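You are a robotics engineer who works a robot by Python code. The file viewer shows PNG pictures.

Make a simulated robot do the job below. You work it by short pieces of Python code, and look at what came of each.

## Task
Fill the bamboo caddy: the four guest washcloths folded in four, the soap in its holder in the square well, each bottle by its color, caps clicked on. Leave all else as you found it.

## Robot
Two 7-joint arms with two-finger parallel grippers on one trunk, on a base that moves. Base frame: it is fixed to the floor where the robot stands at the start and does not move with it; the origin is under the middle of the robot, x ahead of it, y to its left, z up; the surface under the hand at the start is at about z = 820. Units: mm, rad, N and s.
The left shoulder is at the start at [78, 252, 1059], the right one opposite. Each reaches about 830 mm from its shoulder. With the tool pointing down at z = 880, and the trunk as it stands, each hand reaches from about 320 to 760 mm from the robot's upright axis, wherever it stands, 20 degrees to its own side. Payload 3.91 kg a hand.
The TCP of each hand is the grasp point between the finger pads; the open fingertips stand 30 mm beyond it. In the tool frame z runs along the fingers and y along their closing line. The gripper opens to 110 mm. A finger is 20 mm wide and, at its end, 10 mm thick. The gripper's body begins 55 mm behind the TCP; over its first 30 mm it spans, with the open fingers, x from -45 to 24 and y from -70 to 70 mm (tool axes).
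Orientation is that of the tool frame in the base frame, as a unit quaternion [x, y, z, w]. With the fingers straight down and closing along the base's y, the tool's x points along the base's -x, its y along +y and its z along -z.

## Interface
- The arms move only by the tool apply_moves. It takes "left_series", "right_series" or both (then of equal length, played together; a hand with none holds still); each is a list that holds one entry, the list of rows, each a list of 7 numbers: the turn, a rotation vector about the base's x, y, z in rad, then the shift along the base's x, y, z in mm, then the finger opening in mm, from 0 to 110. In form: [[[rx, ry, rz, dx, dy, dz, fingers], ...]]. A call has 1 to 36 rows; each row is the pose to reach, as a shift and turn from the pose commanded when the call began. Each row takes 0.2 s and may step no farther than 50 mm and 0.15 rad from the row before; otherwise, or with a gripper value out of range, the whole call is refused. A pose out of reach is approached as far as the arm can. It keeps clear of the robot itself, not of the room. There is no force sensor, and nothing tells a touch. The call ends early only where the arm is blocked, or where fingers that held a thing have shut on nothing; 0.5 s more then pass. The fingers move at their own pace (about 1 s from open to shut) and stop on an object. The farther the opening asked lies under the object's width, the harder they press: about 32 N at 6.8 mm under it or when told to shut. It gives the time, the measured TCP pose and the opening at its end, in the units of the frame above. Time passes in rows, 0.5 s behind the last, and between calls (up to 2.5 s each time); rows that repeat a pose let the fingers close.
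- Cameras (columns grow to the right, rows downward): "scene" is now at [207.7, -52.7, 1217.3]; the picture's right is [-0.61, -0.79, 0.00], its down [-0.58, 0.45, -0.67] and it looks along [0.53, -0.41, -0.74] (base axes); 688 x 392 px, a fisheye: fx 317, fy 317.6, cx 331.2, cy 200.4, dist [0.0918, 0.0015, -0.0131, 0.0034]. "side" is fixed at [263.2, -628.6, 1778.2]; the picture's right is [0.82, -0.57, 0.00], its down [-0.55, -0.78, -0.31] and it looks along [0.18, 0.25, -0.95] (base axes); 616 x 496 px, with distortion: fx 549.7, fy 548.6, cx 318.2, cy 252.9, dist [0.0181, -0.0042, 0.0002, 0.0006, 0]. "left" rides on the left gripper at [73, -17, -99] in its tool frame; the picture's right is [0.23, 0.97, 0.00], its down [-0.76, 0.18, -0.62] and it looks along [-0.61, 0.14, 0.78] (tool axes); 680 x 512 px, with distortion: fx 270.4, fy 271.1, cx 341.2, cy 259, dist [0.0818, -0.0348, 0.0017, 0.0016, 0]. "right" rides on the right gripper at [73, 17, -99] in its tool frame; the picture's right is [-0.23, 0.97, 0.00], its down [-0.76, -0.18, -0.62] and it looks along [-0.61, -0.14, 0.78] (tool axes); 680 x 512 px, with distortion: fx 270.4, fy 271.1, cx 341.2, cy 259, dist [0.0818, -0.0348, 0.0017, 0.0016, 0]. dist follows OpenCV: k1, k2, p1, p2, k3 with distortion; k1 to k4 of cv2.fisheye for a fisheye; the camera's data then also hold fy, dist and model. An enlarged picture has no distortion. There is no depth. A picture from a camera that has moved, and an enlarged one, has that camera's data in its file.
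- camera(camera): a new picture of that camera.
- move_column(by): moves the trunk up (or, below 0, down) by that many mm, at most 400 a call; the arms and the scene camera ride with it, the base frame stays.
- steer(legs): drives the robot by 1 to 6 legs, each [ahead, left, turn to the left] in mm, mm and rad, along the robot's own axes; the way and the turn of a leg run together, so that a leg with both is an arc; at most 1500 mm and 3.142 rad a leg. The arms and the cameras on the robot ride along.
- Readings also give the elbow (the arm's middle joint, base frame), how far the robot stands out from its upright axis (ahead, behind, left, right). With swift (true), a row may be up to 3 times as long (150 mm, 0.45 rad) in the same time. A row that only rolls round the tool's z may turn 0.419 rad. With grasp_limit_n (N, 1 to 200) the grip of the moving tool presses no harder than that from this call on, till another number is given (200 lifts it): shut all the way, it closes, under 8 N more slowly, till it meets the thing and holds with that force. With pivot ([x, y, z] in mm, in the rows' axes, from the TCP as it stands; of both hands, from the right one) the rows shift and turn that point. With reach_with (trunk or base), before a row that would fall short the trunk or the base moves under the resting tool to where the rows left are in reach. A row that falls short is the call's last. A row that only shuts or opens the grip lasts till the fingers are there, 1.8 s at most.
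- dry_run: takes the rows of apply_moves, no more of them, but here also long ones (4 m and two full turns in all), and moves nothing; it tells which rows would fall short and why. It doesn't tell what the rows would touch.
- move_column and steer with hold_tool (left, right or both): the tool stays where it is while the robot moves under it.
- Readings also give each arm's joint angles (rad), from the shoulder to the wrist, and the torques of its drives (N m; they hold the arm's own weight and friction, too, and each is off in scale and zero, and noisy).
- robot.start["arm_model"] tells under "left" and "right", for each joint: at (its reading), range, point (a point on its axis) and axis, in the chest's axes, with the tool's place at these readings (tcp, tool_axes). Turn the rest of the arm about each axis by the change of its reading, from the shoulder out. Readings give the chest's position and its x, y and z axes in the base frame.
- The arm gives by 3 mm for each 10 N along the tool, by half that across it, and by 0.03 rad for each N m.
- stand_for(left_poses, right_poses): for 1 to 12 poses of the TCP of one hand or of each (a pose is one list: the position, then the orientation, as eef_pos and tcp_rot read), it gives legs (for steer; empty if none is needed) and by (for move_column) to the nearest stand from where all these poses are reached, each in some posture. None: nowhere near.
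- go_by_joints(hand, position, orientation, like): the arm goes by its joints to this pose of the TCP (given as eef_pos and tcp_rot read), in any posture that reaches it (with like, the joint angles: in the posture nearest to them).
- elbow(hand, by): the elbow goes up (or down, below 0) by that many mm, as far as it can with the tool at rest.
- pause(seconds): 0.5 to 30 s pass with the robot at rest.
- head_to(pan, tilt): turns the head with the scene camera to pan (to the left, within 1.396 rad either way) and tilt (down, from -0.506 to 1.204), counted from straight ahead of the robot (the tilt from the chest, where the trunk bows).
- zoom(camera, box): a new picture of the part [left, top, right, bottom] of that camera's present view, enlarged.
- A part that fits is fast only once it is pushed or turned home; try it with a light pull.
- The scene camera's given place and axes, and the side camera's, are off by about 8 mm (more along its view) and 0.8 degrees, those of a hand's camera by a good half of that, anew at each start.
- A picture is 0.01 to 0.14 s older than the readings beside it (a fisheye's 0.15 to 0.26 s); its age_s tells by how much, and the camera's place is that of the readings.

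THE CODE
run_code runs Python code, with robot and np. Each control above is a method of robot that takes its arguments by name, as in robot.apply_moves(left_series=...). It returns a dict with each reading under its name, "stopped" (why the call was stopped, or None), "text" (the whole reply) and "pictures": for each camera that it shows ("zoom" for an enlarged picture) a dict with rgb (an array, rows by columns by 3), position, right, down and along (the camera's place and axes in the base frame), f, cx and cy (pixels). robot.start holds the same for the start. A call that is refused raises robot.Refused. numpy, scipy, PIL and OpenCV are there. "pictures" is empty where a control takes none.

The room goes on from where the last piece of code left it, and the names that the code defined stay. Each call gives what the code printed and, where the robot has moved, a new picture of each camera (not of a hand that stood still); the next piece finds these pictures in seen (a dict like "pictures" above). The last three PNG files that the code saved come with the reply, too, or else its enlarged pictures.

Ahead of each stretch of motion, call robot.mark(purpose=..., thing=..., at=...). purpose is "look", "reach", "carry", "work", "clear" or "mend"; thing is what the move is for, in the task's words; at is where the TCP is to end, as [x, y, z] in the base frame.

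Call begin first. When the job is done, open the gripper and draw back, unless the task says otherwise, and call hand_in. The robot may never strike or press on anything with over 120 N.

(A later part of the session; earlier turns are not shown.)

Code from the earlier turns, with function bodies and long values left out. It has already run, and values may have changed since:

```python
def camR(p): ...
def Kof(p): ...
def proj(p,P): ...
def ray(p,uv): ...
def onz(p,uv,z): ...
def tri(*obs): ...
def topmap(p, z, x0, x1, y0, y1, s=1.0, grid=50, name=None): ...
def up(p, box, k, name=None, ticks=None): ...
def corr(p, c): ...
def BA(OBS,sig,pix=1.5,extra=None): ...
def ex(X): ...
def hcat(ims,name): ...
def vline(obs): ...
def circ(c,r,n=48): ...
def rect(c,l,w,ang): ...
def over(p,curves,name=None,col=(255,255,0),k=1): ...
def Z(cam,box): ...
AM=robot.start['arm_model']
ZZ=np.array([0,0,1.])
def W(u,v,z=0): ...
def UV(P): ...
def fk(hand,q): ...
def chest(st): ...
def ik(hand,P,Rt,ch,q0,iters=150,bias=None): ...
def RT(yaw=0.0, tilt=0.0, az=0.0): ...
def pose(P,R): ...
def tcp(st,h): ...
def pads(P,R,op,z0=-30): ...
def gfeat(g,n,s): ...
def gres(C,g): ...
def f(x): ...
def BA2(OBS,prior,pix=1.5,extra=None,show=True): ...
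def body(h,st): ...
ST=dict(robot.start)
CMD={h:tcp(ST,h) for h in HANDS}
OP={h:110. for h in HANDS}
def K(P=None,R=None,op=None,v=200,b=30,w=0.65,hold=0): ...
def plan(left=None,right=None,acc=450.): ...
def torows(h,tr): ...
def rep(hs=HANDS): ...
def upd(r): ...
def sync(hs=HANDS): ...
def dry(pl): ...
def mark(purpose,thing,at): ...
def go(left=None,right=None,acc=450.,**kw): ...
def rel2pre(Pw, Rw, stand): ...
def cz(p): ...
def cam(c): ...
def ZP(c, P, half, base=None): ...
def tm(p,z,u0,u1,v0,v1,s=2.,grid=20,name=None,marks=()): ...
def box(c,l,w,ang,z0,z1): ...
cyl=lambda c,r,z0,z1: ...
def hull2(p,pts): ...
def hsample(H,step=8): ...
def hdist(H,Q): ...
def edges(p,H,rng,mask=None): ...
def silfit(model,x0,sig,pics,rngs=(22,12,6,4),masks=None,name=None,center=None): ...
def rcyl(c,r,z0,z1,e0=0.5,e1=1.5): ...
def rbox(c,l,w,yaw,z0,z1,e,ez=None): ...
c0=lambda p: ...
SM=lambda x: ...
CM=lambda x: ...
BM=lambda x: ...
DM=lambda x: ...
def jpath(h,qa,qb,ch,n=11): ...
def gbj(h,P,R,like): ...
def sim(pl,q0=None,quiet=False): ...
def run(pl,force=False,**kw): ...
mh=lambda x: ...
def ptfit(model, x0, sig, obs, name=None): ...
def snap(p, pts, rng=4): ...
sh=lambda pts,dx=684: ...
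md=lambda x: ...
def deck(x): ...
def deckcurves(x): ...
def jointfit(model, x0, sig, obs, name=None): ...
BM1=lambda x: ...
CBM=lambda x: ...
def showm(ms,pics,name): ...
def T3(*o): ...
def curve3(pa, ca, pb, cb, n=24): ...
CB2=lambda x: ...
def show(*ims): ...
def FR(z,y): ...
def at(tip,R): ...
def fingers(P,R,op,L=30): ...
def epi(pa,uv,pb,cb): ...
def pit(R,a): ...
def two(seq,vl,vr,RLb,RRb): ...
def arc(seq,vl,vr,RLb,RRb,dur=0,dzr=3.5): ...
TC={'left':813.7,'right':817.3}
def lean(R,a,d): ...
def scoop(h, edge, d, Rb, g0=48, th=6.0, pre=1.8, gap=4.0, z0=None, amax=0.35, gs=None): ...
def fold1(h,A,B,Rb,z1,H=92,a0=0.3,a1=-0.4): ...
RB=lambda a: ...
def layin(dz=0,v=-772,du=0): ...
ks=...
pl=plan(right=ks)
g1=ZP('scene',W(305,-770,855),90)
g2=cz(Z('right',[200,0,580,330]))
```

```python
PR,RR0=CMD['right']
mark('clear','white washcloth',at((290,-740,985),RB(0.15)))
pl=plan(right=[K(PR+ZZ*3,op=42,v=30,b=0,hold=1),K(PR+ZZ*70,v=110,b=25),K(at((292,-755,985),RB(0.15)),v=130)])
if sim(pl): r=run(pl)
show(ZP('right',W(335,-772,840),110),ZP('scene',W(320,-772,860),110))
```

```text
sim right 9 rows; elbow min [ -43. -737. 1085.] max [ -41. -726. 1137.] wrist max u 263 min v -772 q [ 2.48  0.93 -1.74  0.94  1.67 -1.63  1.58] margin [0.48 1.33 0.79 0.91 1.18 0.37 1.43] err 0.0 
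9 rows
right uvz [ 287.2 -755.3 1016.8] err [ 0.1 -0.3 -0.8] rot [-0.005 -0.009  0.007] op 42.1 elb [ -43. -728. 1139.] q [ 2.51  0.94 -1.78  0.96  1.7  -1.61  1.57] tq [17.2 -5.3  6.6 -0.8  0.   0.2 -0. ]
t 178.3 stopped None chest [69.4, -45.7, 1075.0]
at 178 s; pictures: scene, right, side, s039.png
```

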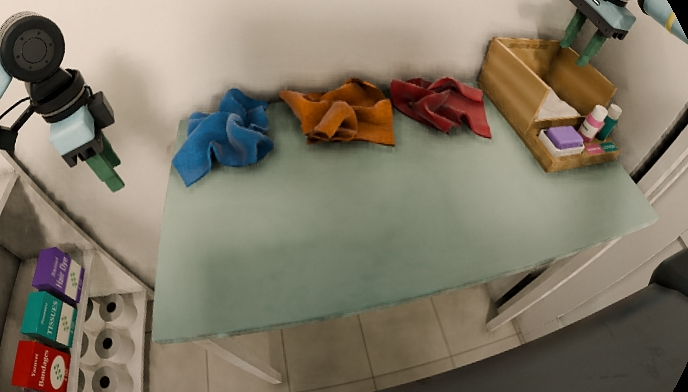

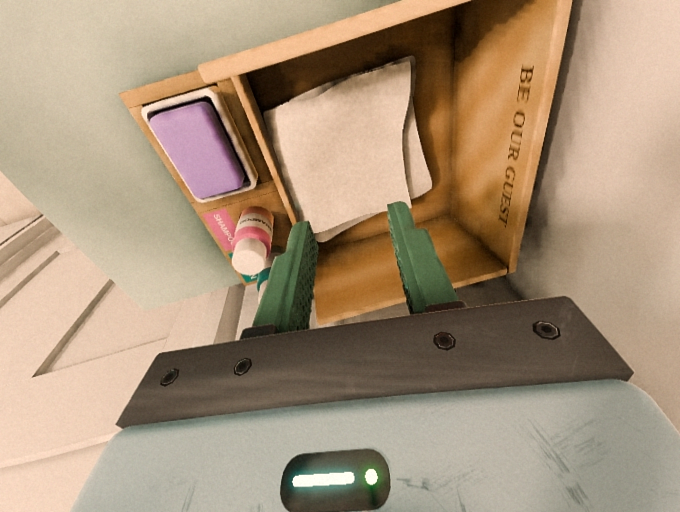

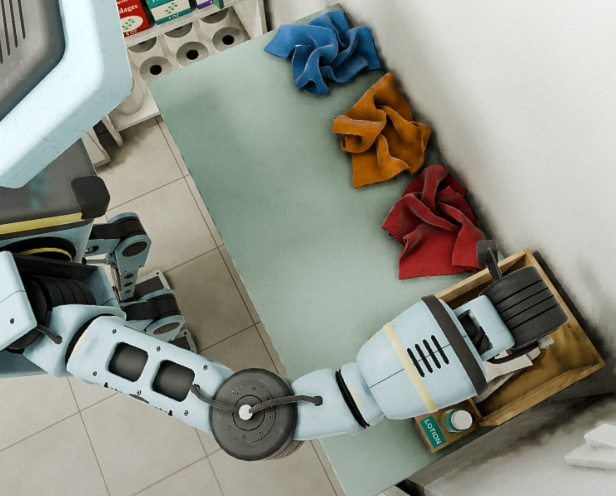

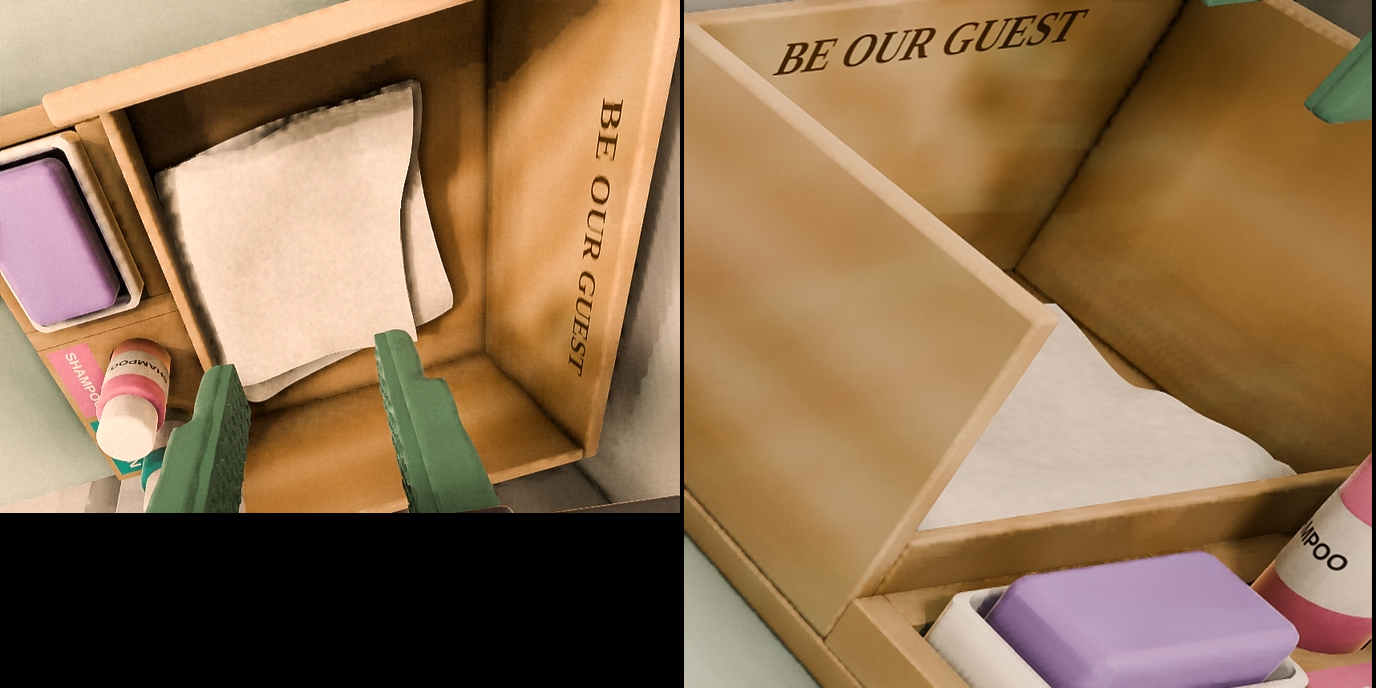

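```python
s=cam('scene'); d=cam('side')
rep()
import inspect
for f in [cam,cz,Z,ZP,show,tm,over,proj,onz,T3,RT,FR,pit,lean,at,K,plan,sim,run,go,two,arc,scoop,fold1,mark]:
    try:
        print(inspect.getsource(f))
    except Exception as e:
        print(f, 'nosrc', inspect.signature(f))
show(s,d)
```

```text
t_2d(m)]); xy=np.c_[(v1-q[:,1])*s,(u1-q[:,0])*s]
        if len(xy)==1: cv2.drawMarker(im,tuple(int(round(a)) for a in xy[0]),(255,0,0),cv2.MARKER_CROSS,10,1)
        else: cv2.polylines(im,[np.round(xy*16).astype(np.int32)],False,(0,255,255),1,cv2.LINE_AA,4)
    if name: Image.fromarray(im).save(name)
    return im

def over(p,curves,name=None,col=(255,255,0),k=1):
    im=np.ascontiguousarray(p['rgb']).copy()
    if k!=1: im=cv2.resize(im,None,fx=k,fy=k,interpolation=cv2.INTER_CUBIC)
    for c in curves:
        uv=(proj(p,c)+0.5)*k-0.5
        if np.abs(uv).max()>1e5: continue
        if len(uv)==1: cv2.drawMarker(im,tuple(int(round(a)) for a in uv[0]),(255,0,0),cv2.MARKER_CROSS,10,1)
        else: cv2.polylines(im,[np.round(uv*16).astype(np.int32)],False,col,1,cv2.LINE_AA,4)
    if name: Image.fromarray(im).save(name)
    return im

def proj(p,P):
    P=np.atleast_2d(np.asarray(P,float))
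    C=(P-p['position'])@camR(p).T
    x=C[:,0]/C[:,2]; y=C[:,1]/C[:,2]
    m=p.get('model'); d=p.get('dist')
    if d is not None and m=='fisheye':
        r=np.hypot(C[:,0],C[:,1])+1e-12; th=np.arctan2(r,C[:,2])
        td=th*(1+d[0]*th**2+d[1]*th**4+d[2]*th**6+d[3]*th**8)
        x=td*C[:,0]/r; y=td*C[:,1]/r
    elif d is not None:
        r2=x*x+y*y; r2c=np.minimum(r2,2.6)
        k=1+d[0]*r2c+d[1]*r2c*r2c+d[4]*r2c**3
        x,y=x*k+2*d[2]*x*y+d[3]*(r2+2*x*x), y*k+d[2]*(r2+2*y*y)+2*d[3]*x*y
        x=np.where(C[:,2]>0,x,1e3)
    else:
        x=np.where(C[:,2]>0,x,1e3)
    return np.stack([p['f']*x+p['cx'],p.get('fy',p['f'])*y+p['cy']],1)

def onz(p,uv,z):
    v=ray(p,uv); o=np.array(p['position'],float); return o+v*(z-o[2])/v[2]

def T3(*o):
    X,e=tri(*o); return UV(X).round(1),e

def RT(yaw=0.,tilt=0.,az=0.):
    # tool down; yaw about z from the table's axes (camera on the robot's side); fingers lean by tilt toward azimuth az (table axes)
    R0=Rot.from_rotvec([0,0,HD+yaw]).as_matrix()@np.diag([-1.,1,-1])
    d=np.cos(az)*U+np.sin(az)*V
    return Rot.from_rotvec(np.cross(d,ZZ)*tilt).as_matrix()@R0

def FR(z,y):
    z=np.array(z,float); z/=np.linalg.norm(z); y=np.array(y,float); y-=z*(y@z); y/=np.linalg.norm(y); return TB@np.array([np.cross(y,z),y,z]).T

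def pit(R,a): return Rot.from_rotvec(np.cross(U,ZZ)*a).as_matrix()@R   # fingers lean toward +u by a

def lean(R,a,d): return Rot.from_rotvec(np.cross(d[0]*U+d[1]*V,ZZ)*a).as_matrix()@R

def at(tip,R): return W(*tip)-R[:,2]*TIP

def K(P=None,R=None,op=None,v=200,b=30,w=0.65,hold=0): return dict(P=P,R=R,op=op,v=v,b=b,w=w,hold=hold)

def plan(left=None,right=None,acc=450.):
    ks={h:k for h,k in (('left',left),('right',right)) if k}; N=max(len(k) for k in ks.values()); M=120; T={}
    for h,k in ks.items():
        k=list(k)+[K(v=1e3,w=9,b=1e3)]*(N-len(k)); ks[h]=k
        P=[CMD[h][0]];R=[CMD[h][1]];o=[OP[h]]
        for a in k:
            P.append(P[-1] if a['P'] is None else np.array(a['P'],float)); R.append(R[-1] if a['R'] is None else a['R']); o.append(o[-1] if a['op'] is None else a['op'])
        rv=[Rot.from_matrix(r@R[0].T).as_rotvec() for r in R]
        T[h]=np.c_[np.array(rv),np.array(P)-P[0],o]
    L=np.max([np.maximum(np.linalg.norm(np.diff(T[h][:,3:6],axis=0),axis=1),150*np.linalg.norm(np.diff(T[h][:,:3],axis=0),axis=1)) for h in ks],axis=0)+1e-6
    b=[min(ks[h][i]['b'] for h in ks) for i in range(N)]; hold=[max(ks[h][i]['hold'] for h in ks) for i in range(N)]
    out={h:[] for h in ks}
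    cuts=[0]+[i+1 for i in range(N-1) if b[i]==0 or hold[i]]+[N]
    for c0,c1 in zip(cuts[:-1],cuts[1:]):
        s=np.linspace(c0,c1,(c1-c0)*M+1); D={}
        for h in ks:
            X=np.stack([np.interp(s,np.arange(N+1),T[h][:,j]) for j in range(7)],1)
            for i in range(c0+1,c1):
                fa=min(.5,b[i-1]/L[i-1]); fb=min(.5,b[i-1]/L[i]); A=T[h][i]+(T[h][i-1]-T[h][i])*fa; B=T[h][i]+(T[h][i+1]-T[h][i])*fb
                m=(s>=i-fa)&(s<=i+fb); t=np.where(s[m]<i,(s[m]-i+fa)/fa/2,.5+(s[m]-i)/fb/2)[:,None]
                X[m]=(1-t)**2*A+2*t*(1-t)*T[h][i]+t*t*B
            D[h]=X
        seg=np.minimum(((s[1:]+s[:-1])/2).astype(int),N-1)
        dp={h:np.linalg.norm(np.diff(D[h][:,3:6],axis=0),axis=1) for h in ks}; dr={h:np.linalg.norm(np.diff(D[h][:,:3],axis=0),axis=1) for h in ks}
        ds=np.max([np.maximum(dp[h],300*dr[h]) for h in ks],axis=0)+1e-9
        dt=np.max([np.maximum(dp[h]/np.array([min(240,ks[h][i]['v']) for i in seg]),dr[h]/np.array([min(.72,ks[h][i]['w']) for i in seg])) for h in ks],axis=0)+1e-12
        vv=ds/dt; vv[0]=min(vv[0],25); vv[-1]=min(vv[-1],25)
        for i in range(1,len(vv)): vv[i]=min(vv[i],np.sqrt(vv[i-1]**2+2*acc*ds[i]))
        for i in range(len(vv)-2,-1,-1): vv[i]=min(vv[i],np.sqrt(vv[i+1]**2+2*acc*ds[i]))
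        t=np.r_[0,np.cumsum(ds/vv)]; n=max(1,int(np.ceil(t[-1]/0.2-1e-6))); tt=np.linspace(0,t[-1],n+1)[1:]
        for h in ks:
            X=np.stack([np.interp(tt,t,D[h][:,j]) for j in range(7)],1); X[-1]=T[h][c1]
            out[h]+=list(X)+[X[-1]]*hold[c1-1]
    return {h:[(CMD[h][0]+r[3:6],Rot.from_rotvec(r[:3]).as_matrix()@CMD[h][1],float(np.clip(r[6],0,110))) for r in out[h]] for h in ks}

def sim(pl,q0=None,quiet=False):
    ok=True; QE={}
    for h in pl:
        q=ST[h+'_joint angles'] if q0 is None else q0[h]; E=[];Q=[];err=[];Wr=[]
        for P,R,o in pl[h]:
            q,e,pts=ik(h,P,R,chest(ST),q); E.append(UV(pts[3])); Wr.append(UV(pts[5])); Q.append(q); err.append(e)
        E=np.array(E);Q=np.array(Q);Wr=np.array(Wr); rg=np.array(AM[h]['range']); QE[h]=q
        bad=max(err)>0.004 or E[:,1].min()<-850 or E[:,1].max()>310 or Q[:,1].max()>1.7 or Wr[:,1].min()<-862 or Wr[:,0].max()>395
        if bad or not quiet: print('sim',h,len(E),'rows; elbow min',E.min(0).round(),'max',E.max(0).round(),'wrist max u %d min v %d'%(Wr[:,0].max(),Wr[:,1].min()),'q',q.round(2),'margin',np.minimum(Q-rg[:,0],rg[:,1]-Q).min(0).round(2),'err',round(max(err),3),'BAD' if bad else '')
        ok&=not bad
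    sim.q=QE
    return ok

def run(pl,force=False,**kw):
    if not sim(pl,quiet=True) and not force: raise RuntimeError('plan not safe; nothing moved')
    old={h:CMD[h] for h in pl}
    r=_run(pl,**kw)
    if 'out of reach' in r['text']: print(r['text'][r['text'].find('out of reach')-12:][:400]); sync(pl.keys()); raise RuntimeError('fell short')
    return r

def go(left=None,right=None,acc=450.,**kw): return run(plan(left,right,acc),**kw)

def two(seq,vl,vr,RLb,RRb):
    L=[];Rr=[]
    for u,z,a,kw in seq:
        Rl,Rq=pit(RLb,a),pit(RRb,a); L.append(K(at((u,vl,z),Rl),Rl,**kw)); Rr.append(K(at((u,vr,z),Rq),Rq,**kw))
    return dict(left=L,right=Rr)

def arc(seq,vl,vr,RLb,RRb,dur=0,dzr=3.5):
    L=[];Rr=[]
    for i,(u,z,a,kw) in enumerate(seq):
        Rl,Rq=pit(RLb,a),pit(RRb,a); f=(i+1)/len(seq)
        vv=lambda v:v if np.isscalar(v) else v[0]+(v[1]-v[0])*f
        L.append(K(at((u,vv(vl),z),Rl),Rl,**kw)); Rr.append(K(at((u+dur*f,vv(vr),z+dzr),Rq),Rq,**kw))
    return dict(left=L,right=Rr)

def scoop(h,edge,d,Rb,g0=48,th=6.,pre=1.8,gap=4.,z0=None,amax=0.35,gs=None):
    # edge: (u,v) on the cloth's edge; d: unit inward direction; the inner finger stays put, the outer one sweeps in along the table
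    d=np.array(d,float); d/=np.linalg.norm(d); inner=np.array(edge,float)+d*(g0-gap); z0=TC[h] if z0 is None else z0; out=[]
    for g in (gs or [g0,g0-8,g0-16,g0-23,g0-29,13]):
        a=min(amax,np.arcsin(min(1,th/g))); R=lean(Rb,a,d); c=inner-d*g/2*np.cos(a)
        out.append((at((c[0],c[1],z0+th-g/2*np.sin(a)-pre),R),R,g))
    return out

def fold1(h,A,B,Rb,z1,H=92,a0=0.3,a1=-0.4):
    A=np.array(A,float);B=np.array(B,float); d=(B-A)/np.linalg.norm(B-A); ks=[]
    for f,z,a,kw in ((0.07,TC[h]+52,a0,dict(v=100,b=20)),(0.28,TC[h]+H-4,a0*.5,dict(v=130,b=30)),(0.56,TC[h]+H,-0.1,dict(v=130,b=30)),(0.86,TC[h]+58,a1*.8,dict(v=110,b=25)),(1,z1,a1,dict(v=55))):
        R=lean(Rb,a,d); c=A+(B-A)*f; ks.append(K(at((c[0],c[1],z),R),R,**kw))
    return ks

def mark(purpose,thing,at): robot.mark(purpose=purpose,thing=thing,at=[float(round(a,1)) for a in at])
at 178 s; pictures: s040.png
```

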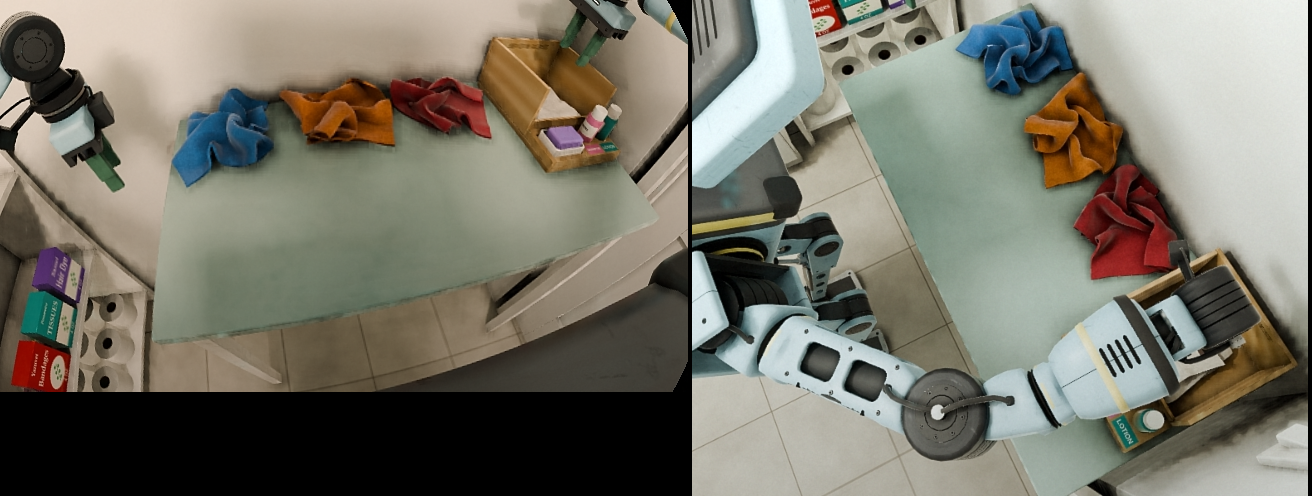

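```python
a=ZP('side',W(350,-305,830),60); b=ZP('scene',W(350,-305,830),70)
show(a,b)
```

```text
at 178 s; pictures: s041.png
```

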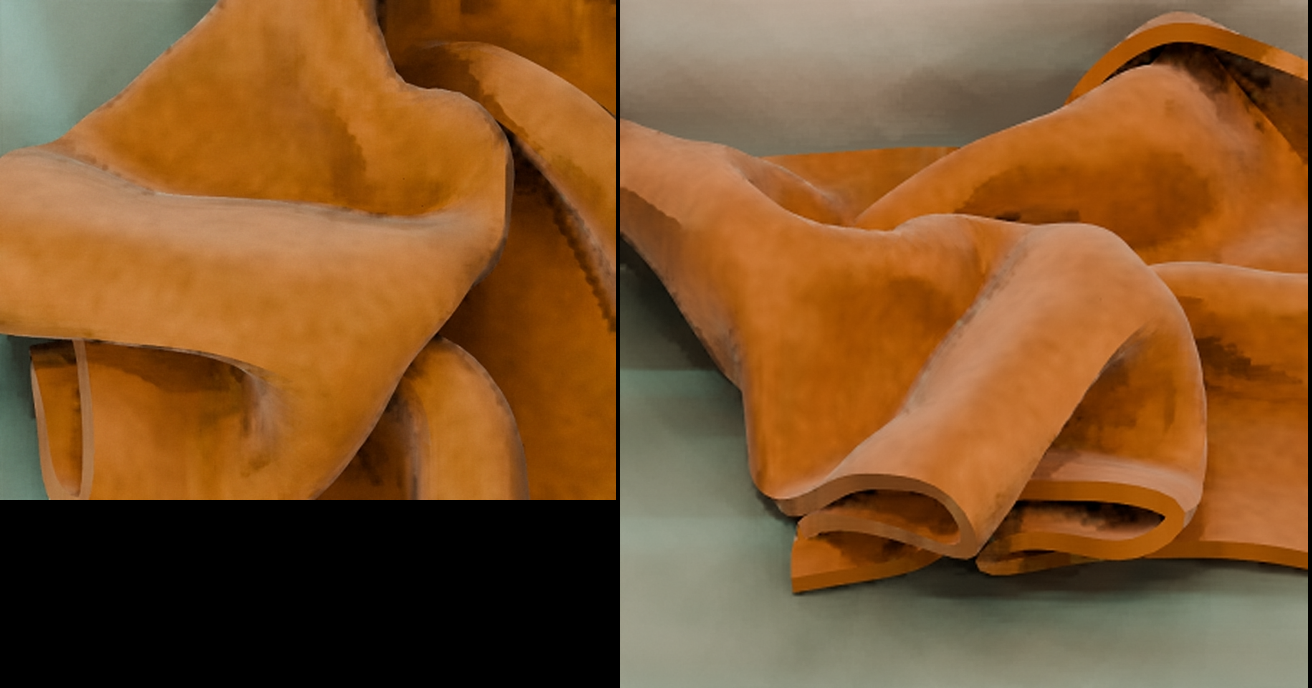

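```python
for P in (W(350,-305,830),W(350,-95,830),W(350,-540,830)):
    a=ZP('side',P,135); b=ZP('scene',P,140)
    show(a,b)
```

```text
at 178 s; pictures: s042.png, s043.png, s044.png
```

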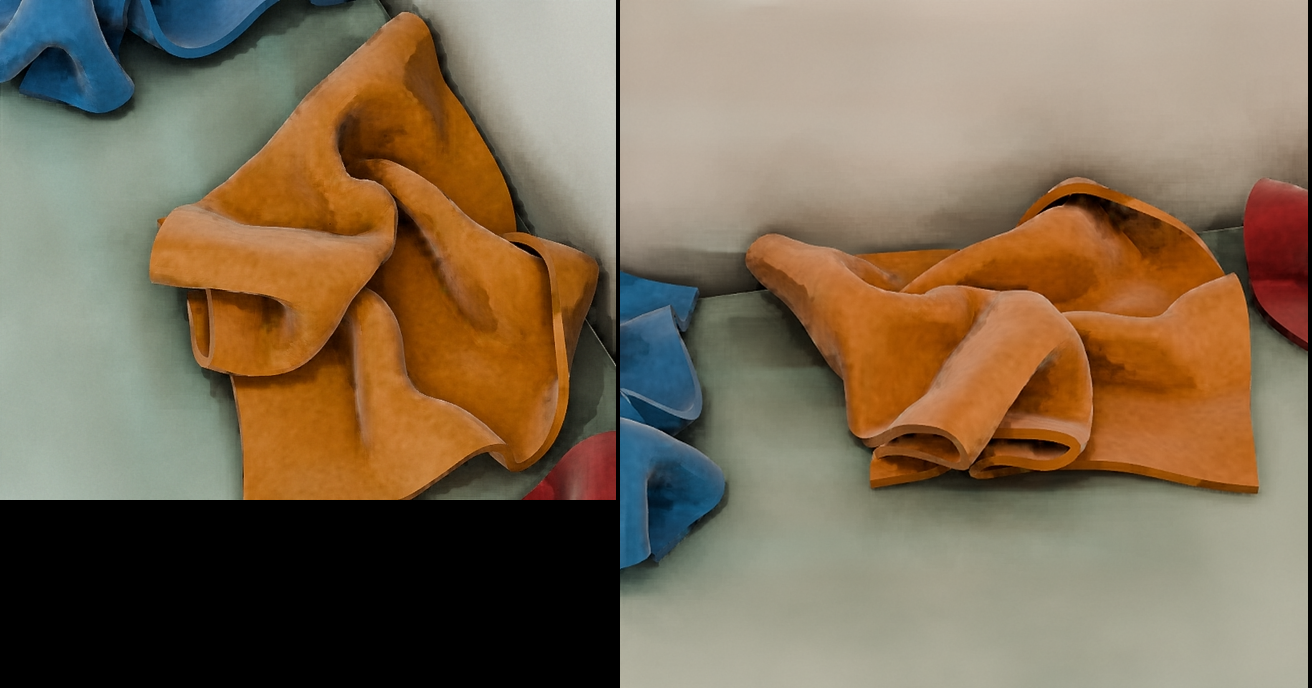

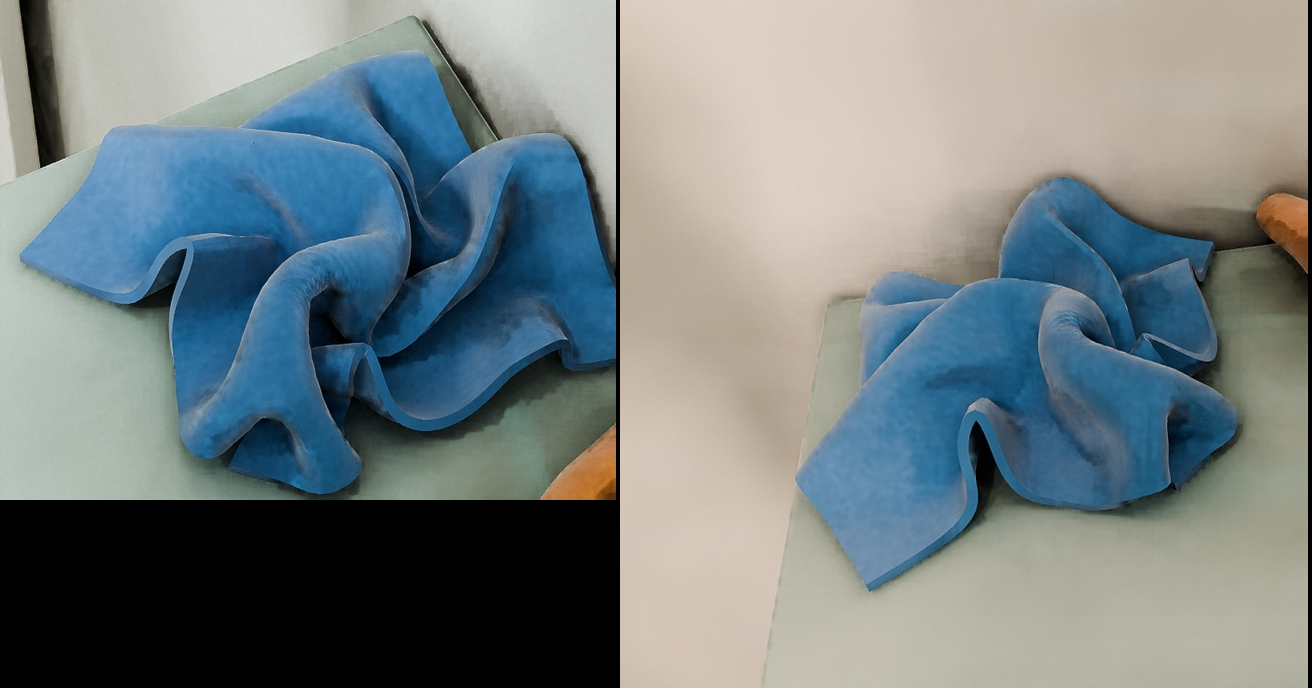

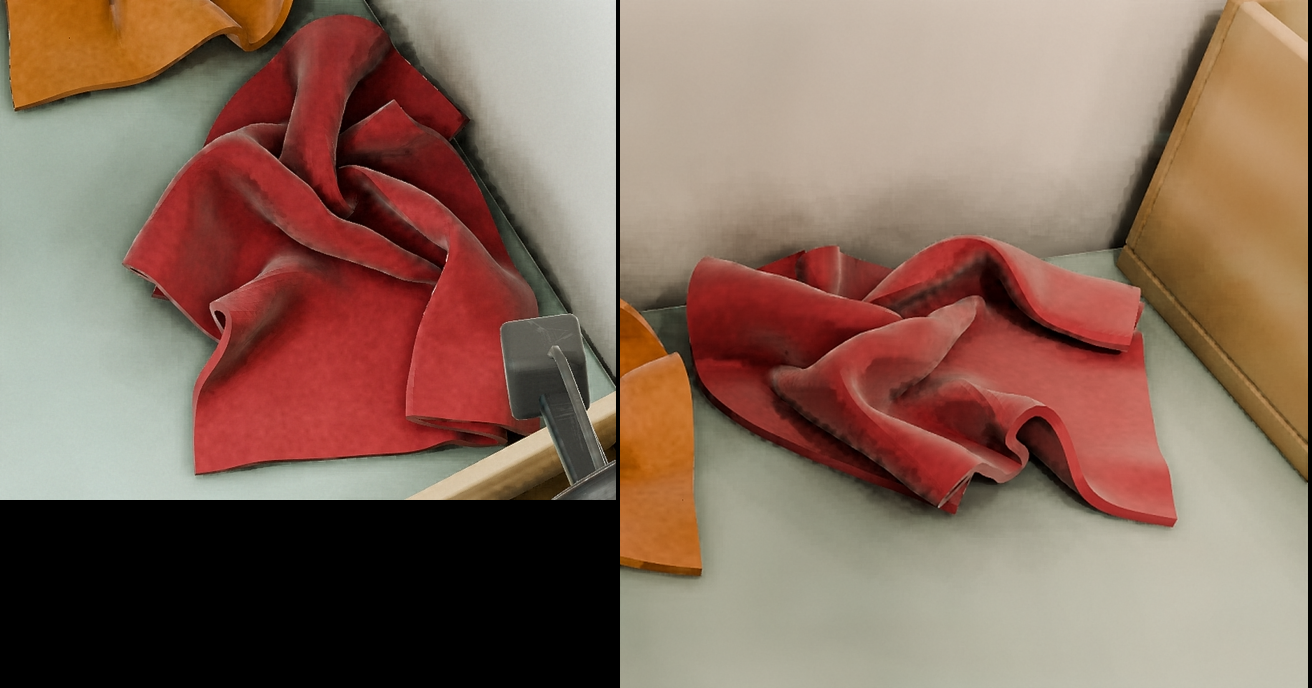

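```python
l=cam('left')
a=ZP('left',W(350,-290,830),120); show(l,a)
a=ZP('side',W(425,-360,850),55); b=ZP('scene',W(425,-360,850),65); show(a,b)
a=ZP('left',W(350,-100,830),120); b=ZP('side',W(290,-150,830),55); show(a,b)
```

```text
at 178 s; pictures: s045.png, s046.png, s047.png
```

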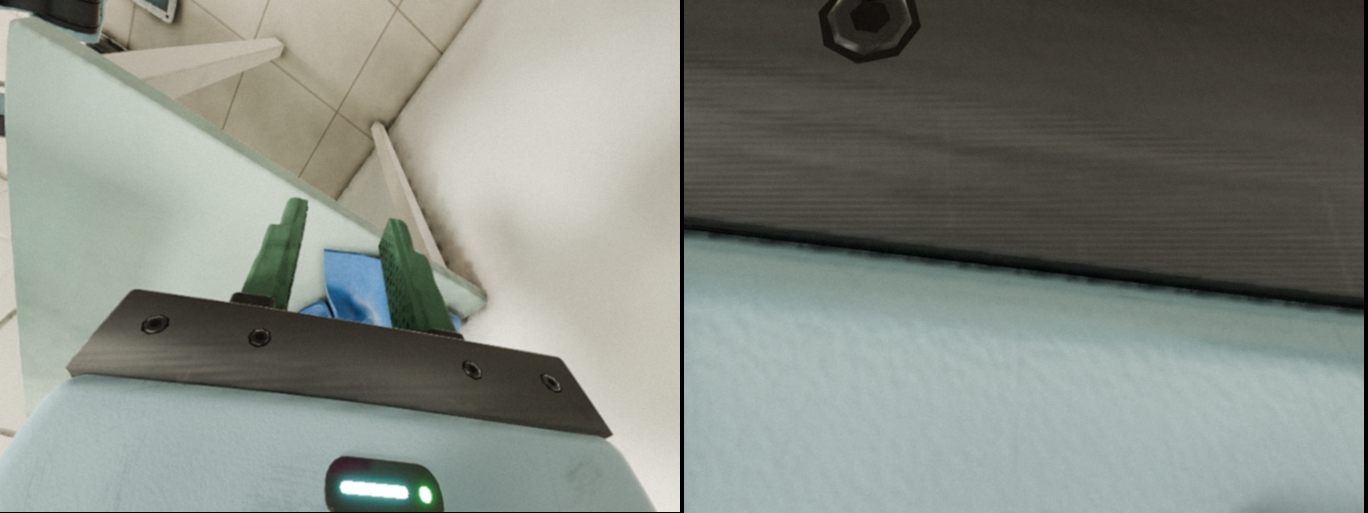

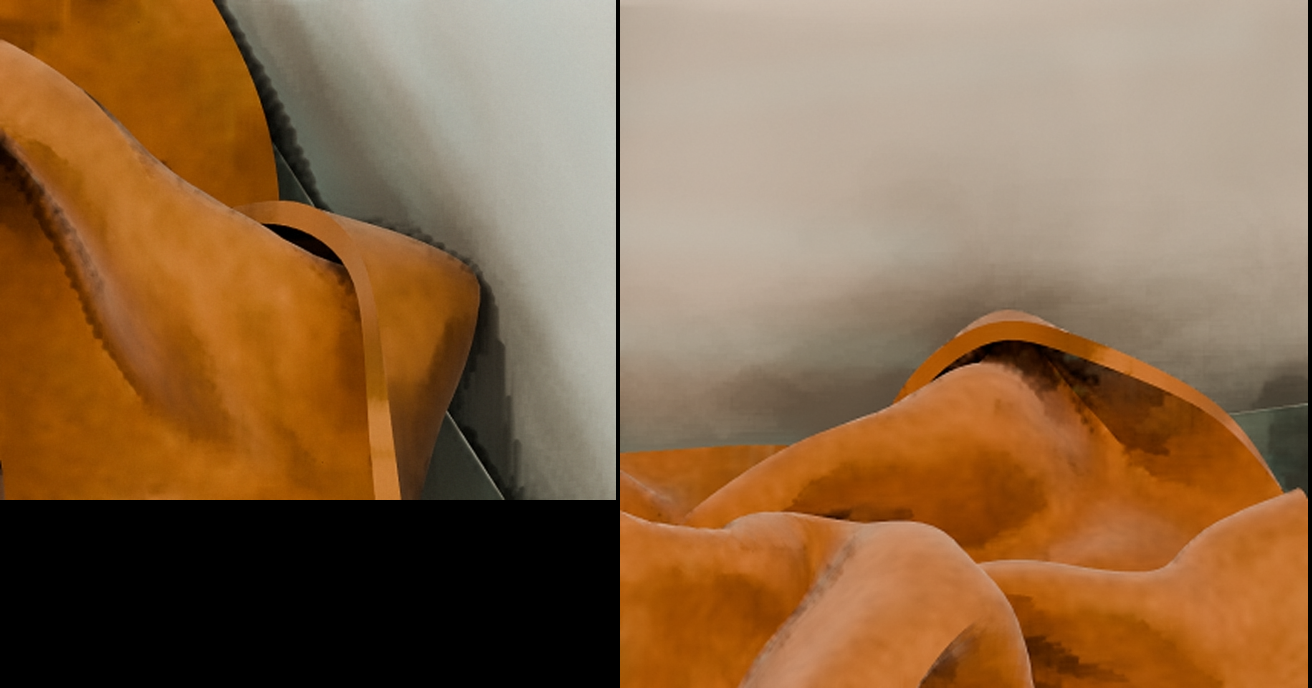

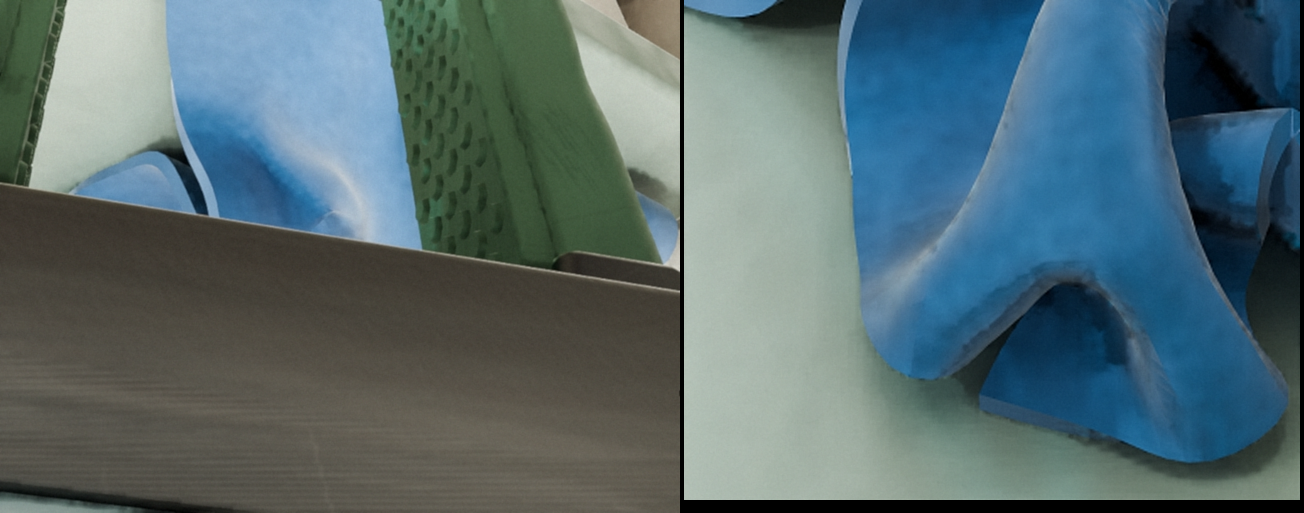

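```python
a=ZP('side',W(285,-385,817),55); b=ZP('scene',W(285,-385,817),55)
show(tm(a,818,240,340,-430,-330,s=5,grid=10),tm(b,818,240,340,-430,-330,s=5,grid=10))
print(TC,OP, np.round(AM['right']['range'],2))
for yaw in (-np.pi/2,np.pi/2):
    Rb=RT(yaw)
    ks=[K(at((285,-600,1000),RT(-np.pi/2+ (yaw+np.pi/2)*.5)),RT(-np.pi/2+ (yaw+np.pi/2)*.5),43)]
    for u,v,z,p_ in ((282,-395,870,.04),(282,-395,818,.04),(240,-460,980,.1),(258,-410,1082,.25),(130,-410,945,.12),(50,-410,850,.03),(135,-410,908,-.12),(290,-410,830,-.4)):
        R=pit(Rb,p_); ks.append(K(at((u,v,z),R),R))
    pl=plan(right=ks); sim(pl)
```

```text
{'left': 813.7, 'right': 817.3} {'left': 43.0, 'right': 42.0} [[-1.15  2.97]
 [-0.4   2.57]
 [-2.57  2.57]
 [ 0.03  2.51]
 [-2.86  2.86]
 [-2.01  2.01]
 [-3.    3.  ]]
sim right 34 rows; elbow min [ -41. -725. 1068.] max [  82. -497. 1209.] wrist max u 376 min v -744 q [ 2.17  0.14 -1.9   0.55  2.02 -1.81  1.96] margin [0.3  0.54 0.66 0.2  0.84 0.2  0.  ] err 0.001 
sim right 48 rows; elbow min [ -41. -726. 1060.] max [  82. -499. 1193.] wrist max u 376 min v -753 q [ 2.13  0.15 -1.76  0.55  1.89 -1.85 -1.17] margin [0.38 0.56 0.78 0.2  0.96 0.16 1.44] err 0.001
at 178 s; pictures: s048.png
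```

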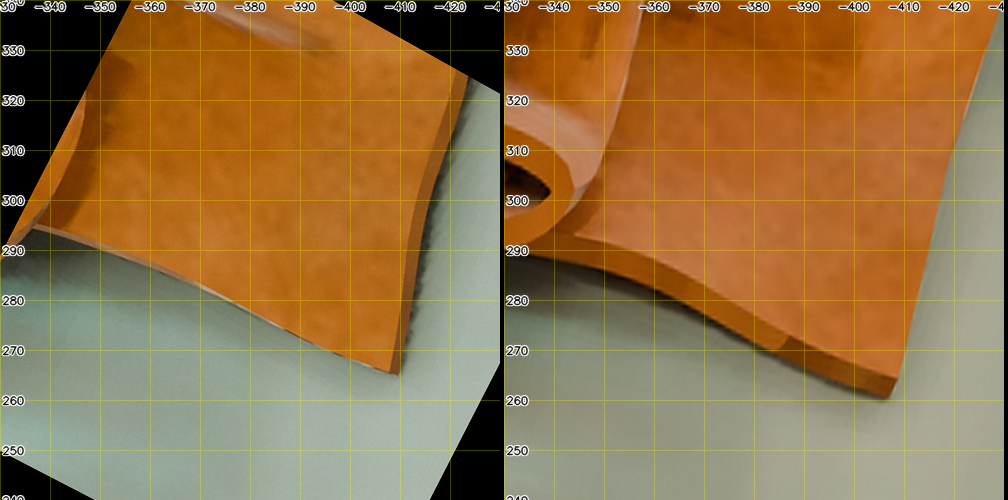

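```python
def cpinch(h,C,az,op=43,gap=4.,inn=12.,p=0.04,side=None):
    # C: corner (u,v); az: azimuth of the hanging hem (inward closing direction); returns centre (u,v) and R
    d=np.array([np.cos(az),np.sin(az)]); s=side or (1 if h=='right' else -1); e=s*np.array([-d[1],d[0]])
    c=np.array(C,float)+d*(op/2-gap)+e*inn
    return c,lean(RT(az+s*np.pi/2),p,d)
c,R=cpinch('right',(264,-408),-0.3); print(c)
R1=RT(-0.55); R2=RT(0.85)
mark('reach','orange washcloth',at((c[0],c[1],TC['right']+1),R))
pl=plan(right=[K(at((275,-620,985),R1),R1,43,b=60,w=.72),K(at((275,-450,925),R2),R2,b=60,w=.72),K(at((c[0],c[1],852),R),R,w=.72)])
sim(pl); r=run(pl); rep(['right'])
p=ZP('right',W(c[0],c[1],818),45)
Pg=at((c[0],c[1],TC['right']+1),R)
show(over(p,fingers(Pg,R,43,L=8)),tm(p,819,240,330,-440,-350,s=5,grid=10))
```

```text
[ 284.265 -401.708]
sim right 23 rows; elbow min [ -41. -726. 1093.] max [  53. -612. 1146.] wrist max u 275 min v -751 q [ 2.24  0.51 -1.71  1.38  1.64 -1.49 -0.41] margin [0.46 0.91 0.78 0.92 1.09 0.28 1.44] err 0.001 
23 rows
right uvz [ 284.1 -401.7  884.3] err [ 1.1 -0.4 -0.7] rot [-0.003  0.007  0.006] op 42.1 elb [  54. -610. 1090.] q [ 2.23  0.5  -1.7   1.36  1.64 -1.5  -0.42] tq [20.8  0.3  7.6 -0.6 -0.   0.1  0. ]
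t 183.3 stopped None chest [69.5, -45.6, 1074.4]
right uvz [ 284.1 -401.7  884.3] err [ 1.1 -0.4 -0.7] rot [-0.003  0.007  0.006] op 42.1 elb [  54. -610. 1090.] q [ 2.23  0.5  -1.7   1.36  1.64 -1.5  -0.42] tq [20.8  0.3  7.6 -0.6 -0.   0.1  0. ]
t 183.3 stopped None chest [69.5, -45.6, 1074.4]
at 183 s; pictures: scene, right, side, s049.png
```

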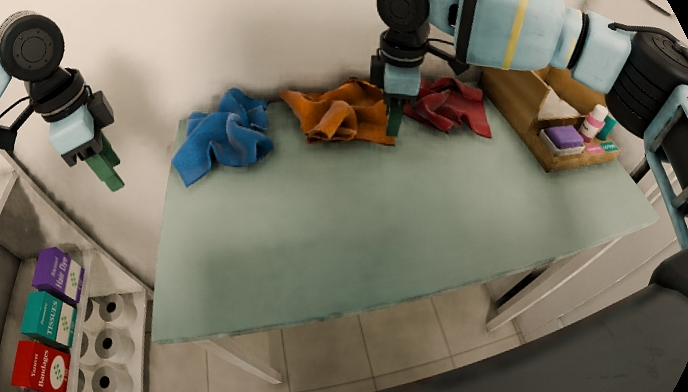

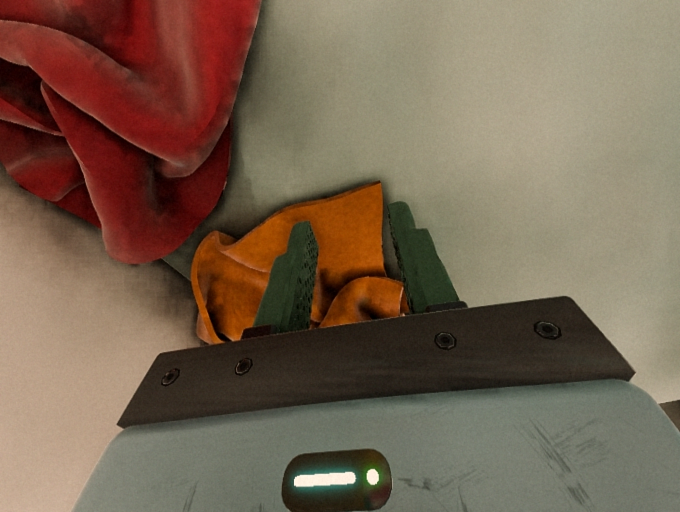

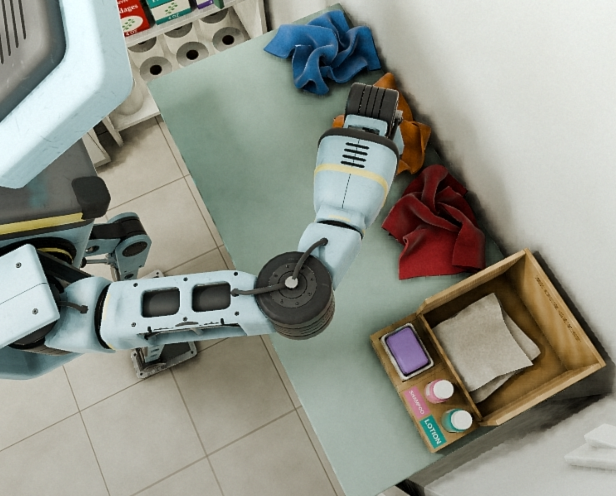

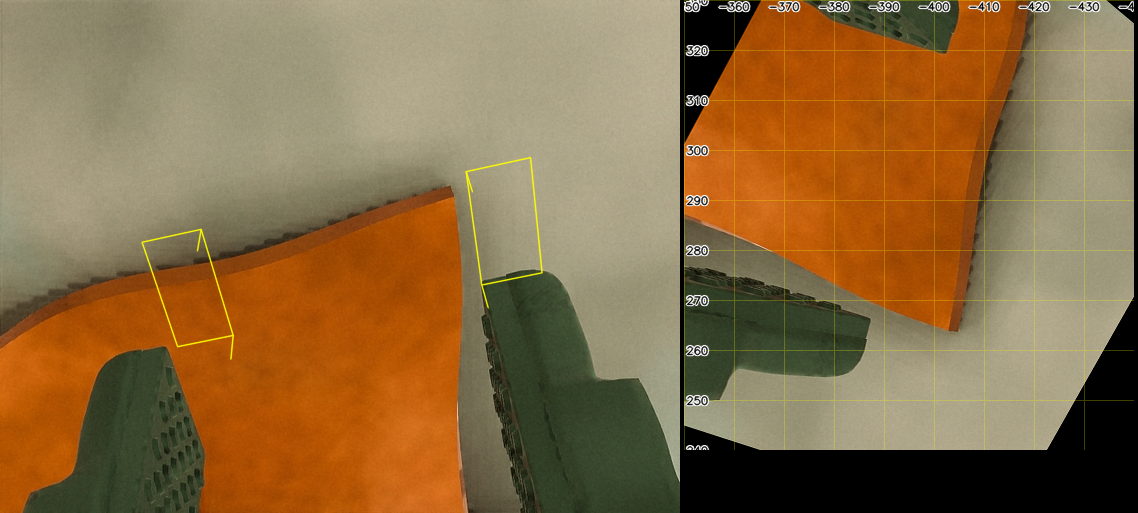

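```python
a=ZP('side',W(325,-775,840),125); b=ZP('scene',W(325,-775,840),120)
show(a,b)
show(tm(a,842,220,450,-900,-650,s=3,grid=20))
```

```text
at 183 s; pictures: s050.png, s051.png
```

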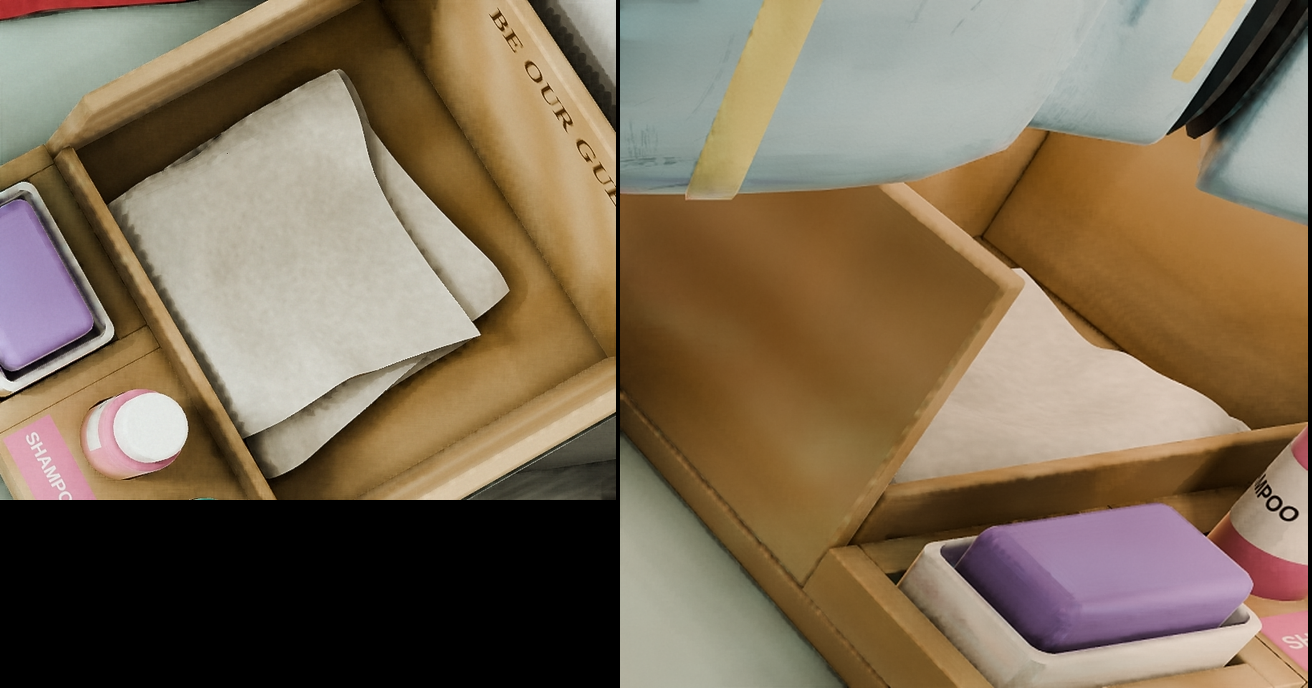

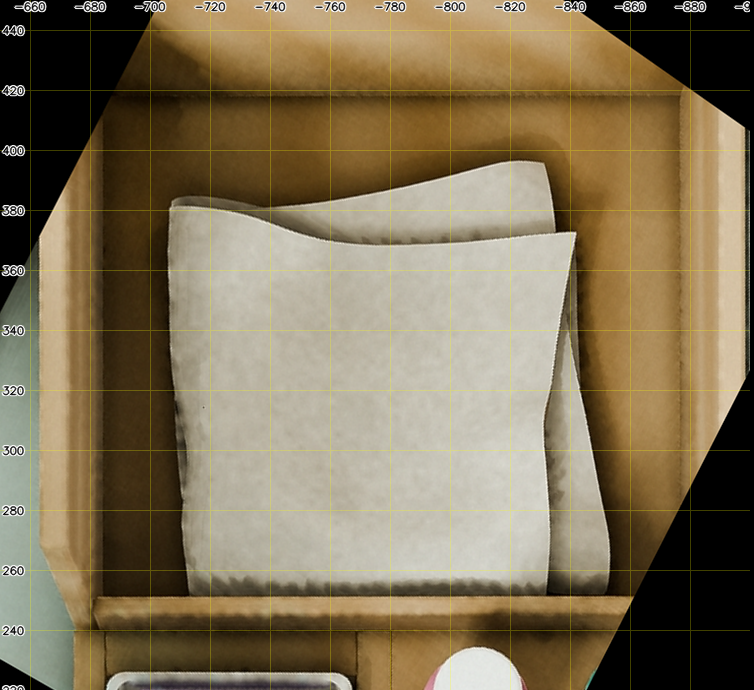

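```python
c,R=cpinch('right',(264,-403),-0.25); Pg=at((c[0],c[1],TC['right']+1),R)
mark('reach','orange washcloth',Pg)
pl=plan(right=[K(Pg,R,43,v=90)]); pl['right'].append((Pg,R,0.))
r=run(pl); print(ST['right_opening'])
if 1.5<ST['right_opening']<6:
    R2=lean(pit(RT(np.pi/2-0.1),0.15),0.2,(0,-1)); P2=at((228,-450,945),R2)
    mark('work','orange washcloth',P2)
    r=go(right=[K(at((c[0]-8,c[1]-8,865),R),R,v=110,b=30),K(P2,R2,v=150)])
a=ZP('side',W(320,-330,850),160); b=ZP('scene',W(320,-330,860),160); show(a,b)
```

```text
4 rows
right uvz [ 283.6 -395.2  854.3] err [1.  0.1 3. ] rot [0.002 0.002 0.008] op 7.0 elb [  56. -608. 1077.] q [ 2.19  0.49 -1.73  1.36  1.61 -1.44 -0.46] tq [16.8  0.1  5.1  0.   0.3 -0.4  0. ]
t 189.4 stopped None chest [69.1, -45.4, 1074.7]
7.0
at 189 s; pictures: scene, right, side, s052.png
```

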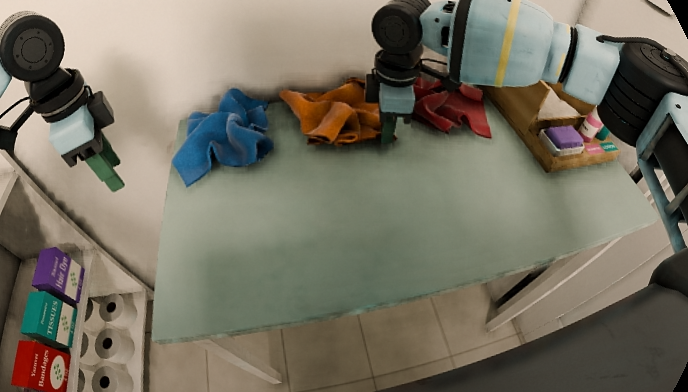

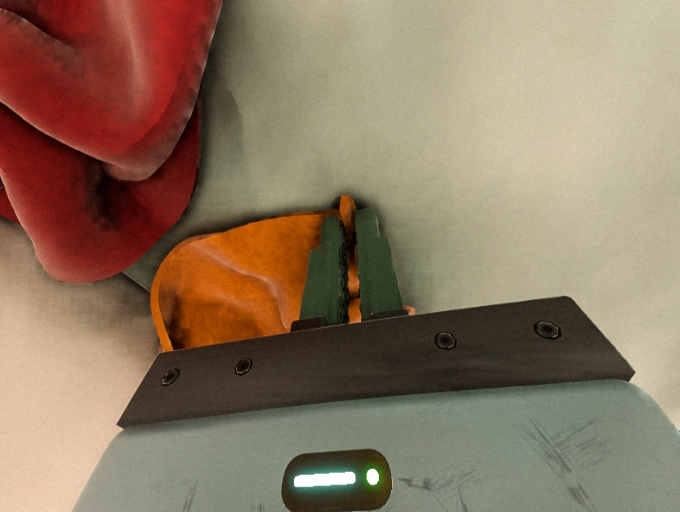

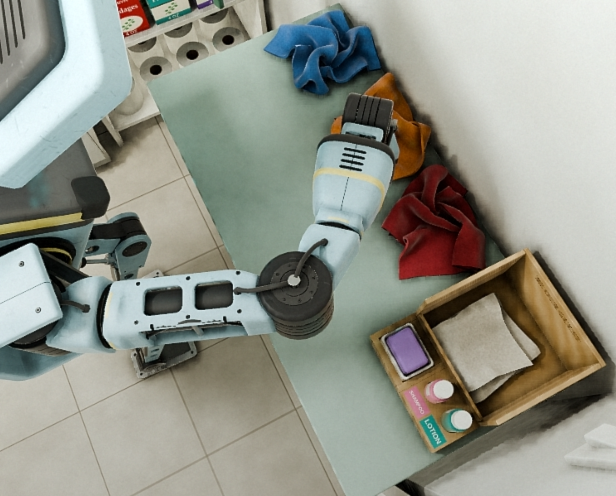

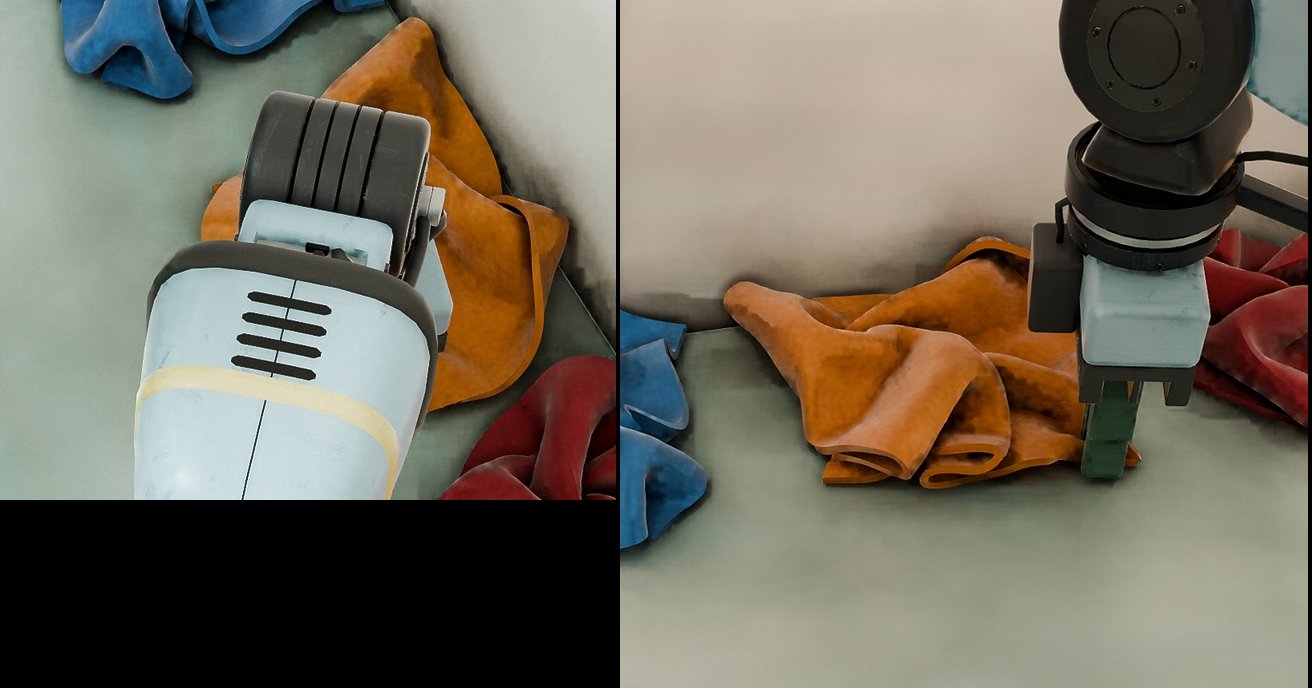

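```python
a=ZP('right',W(284,-397,826),28); b=ZP('scene',W(284,-397,826),40); show(a,b)
```

```text
at 189 s; pictures: s053.png
```

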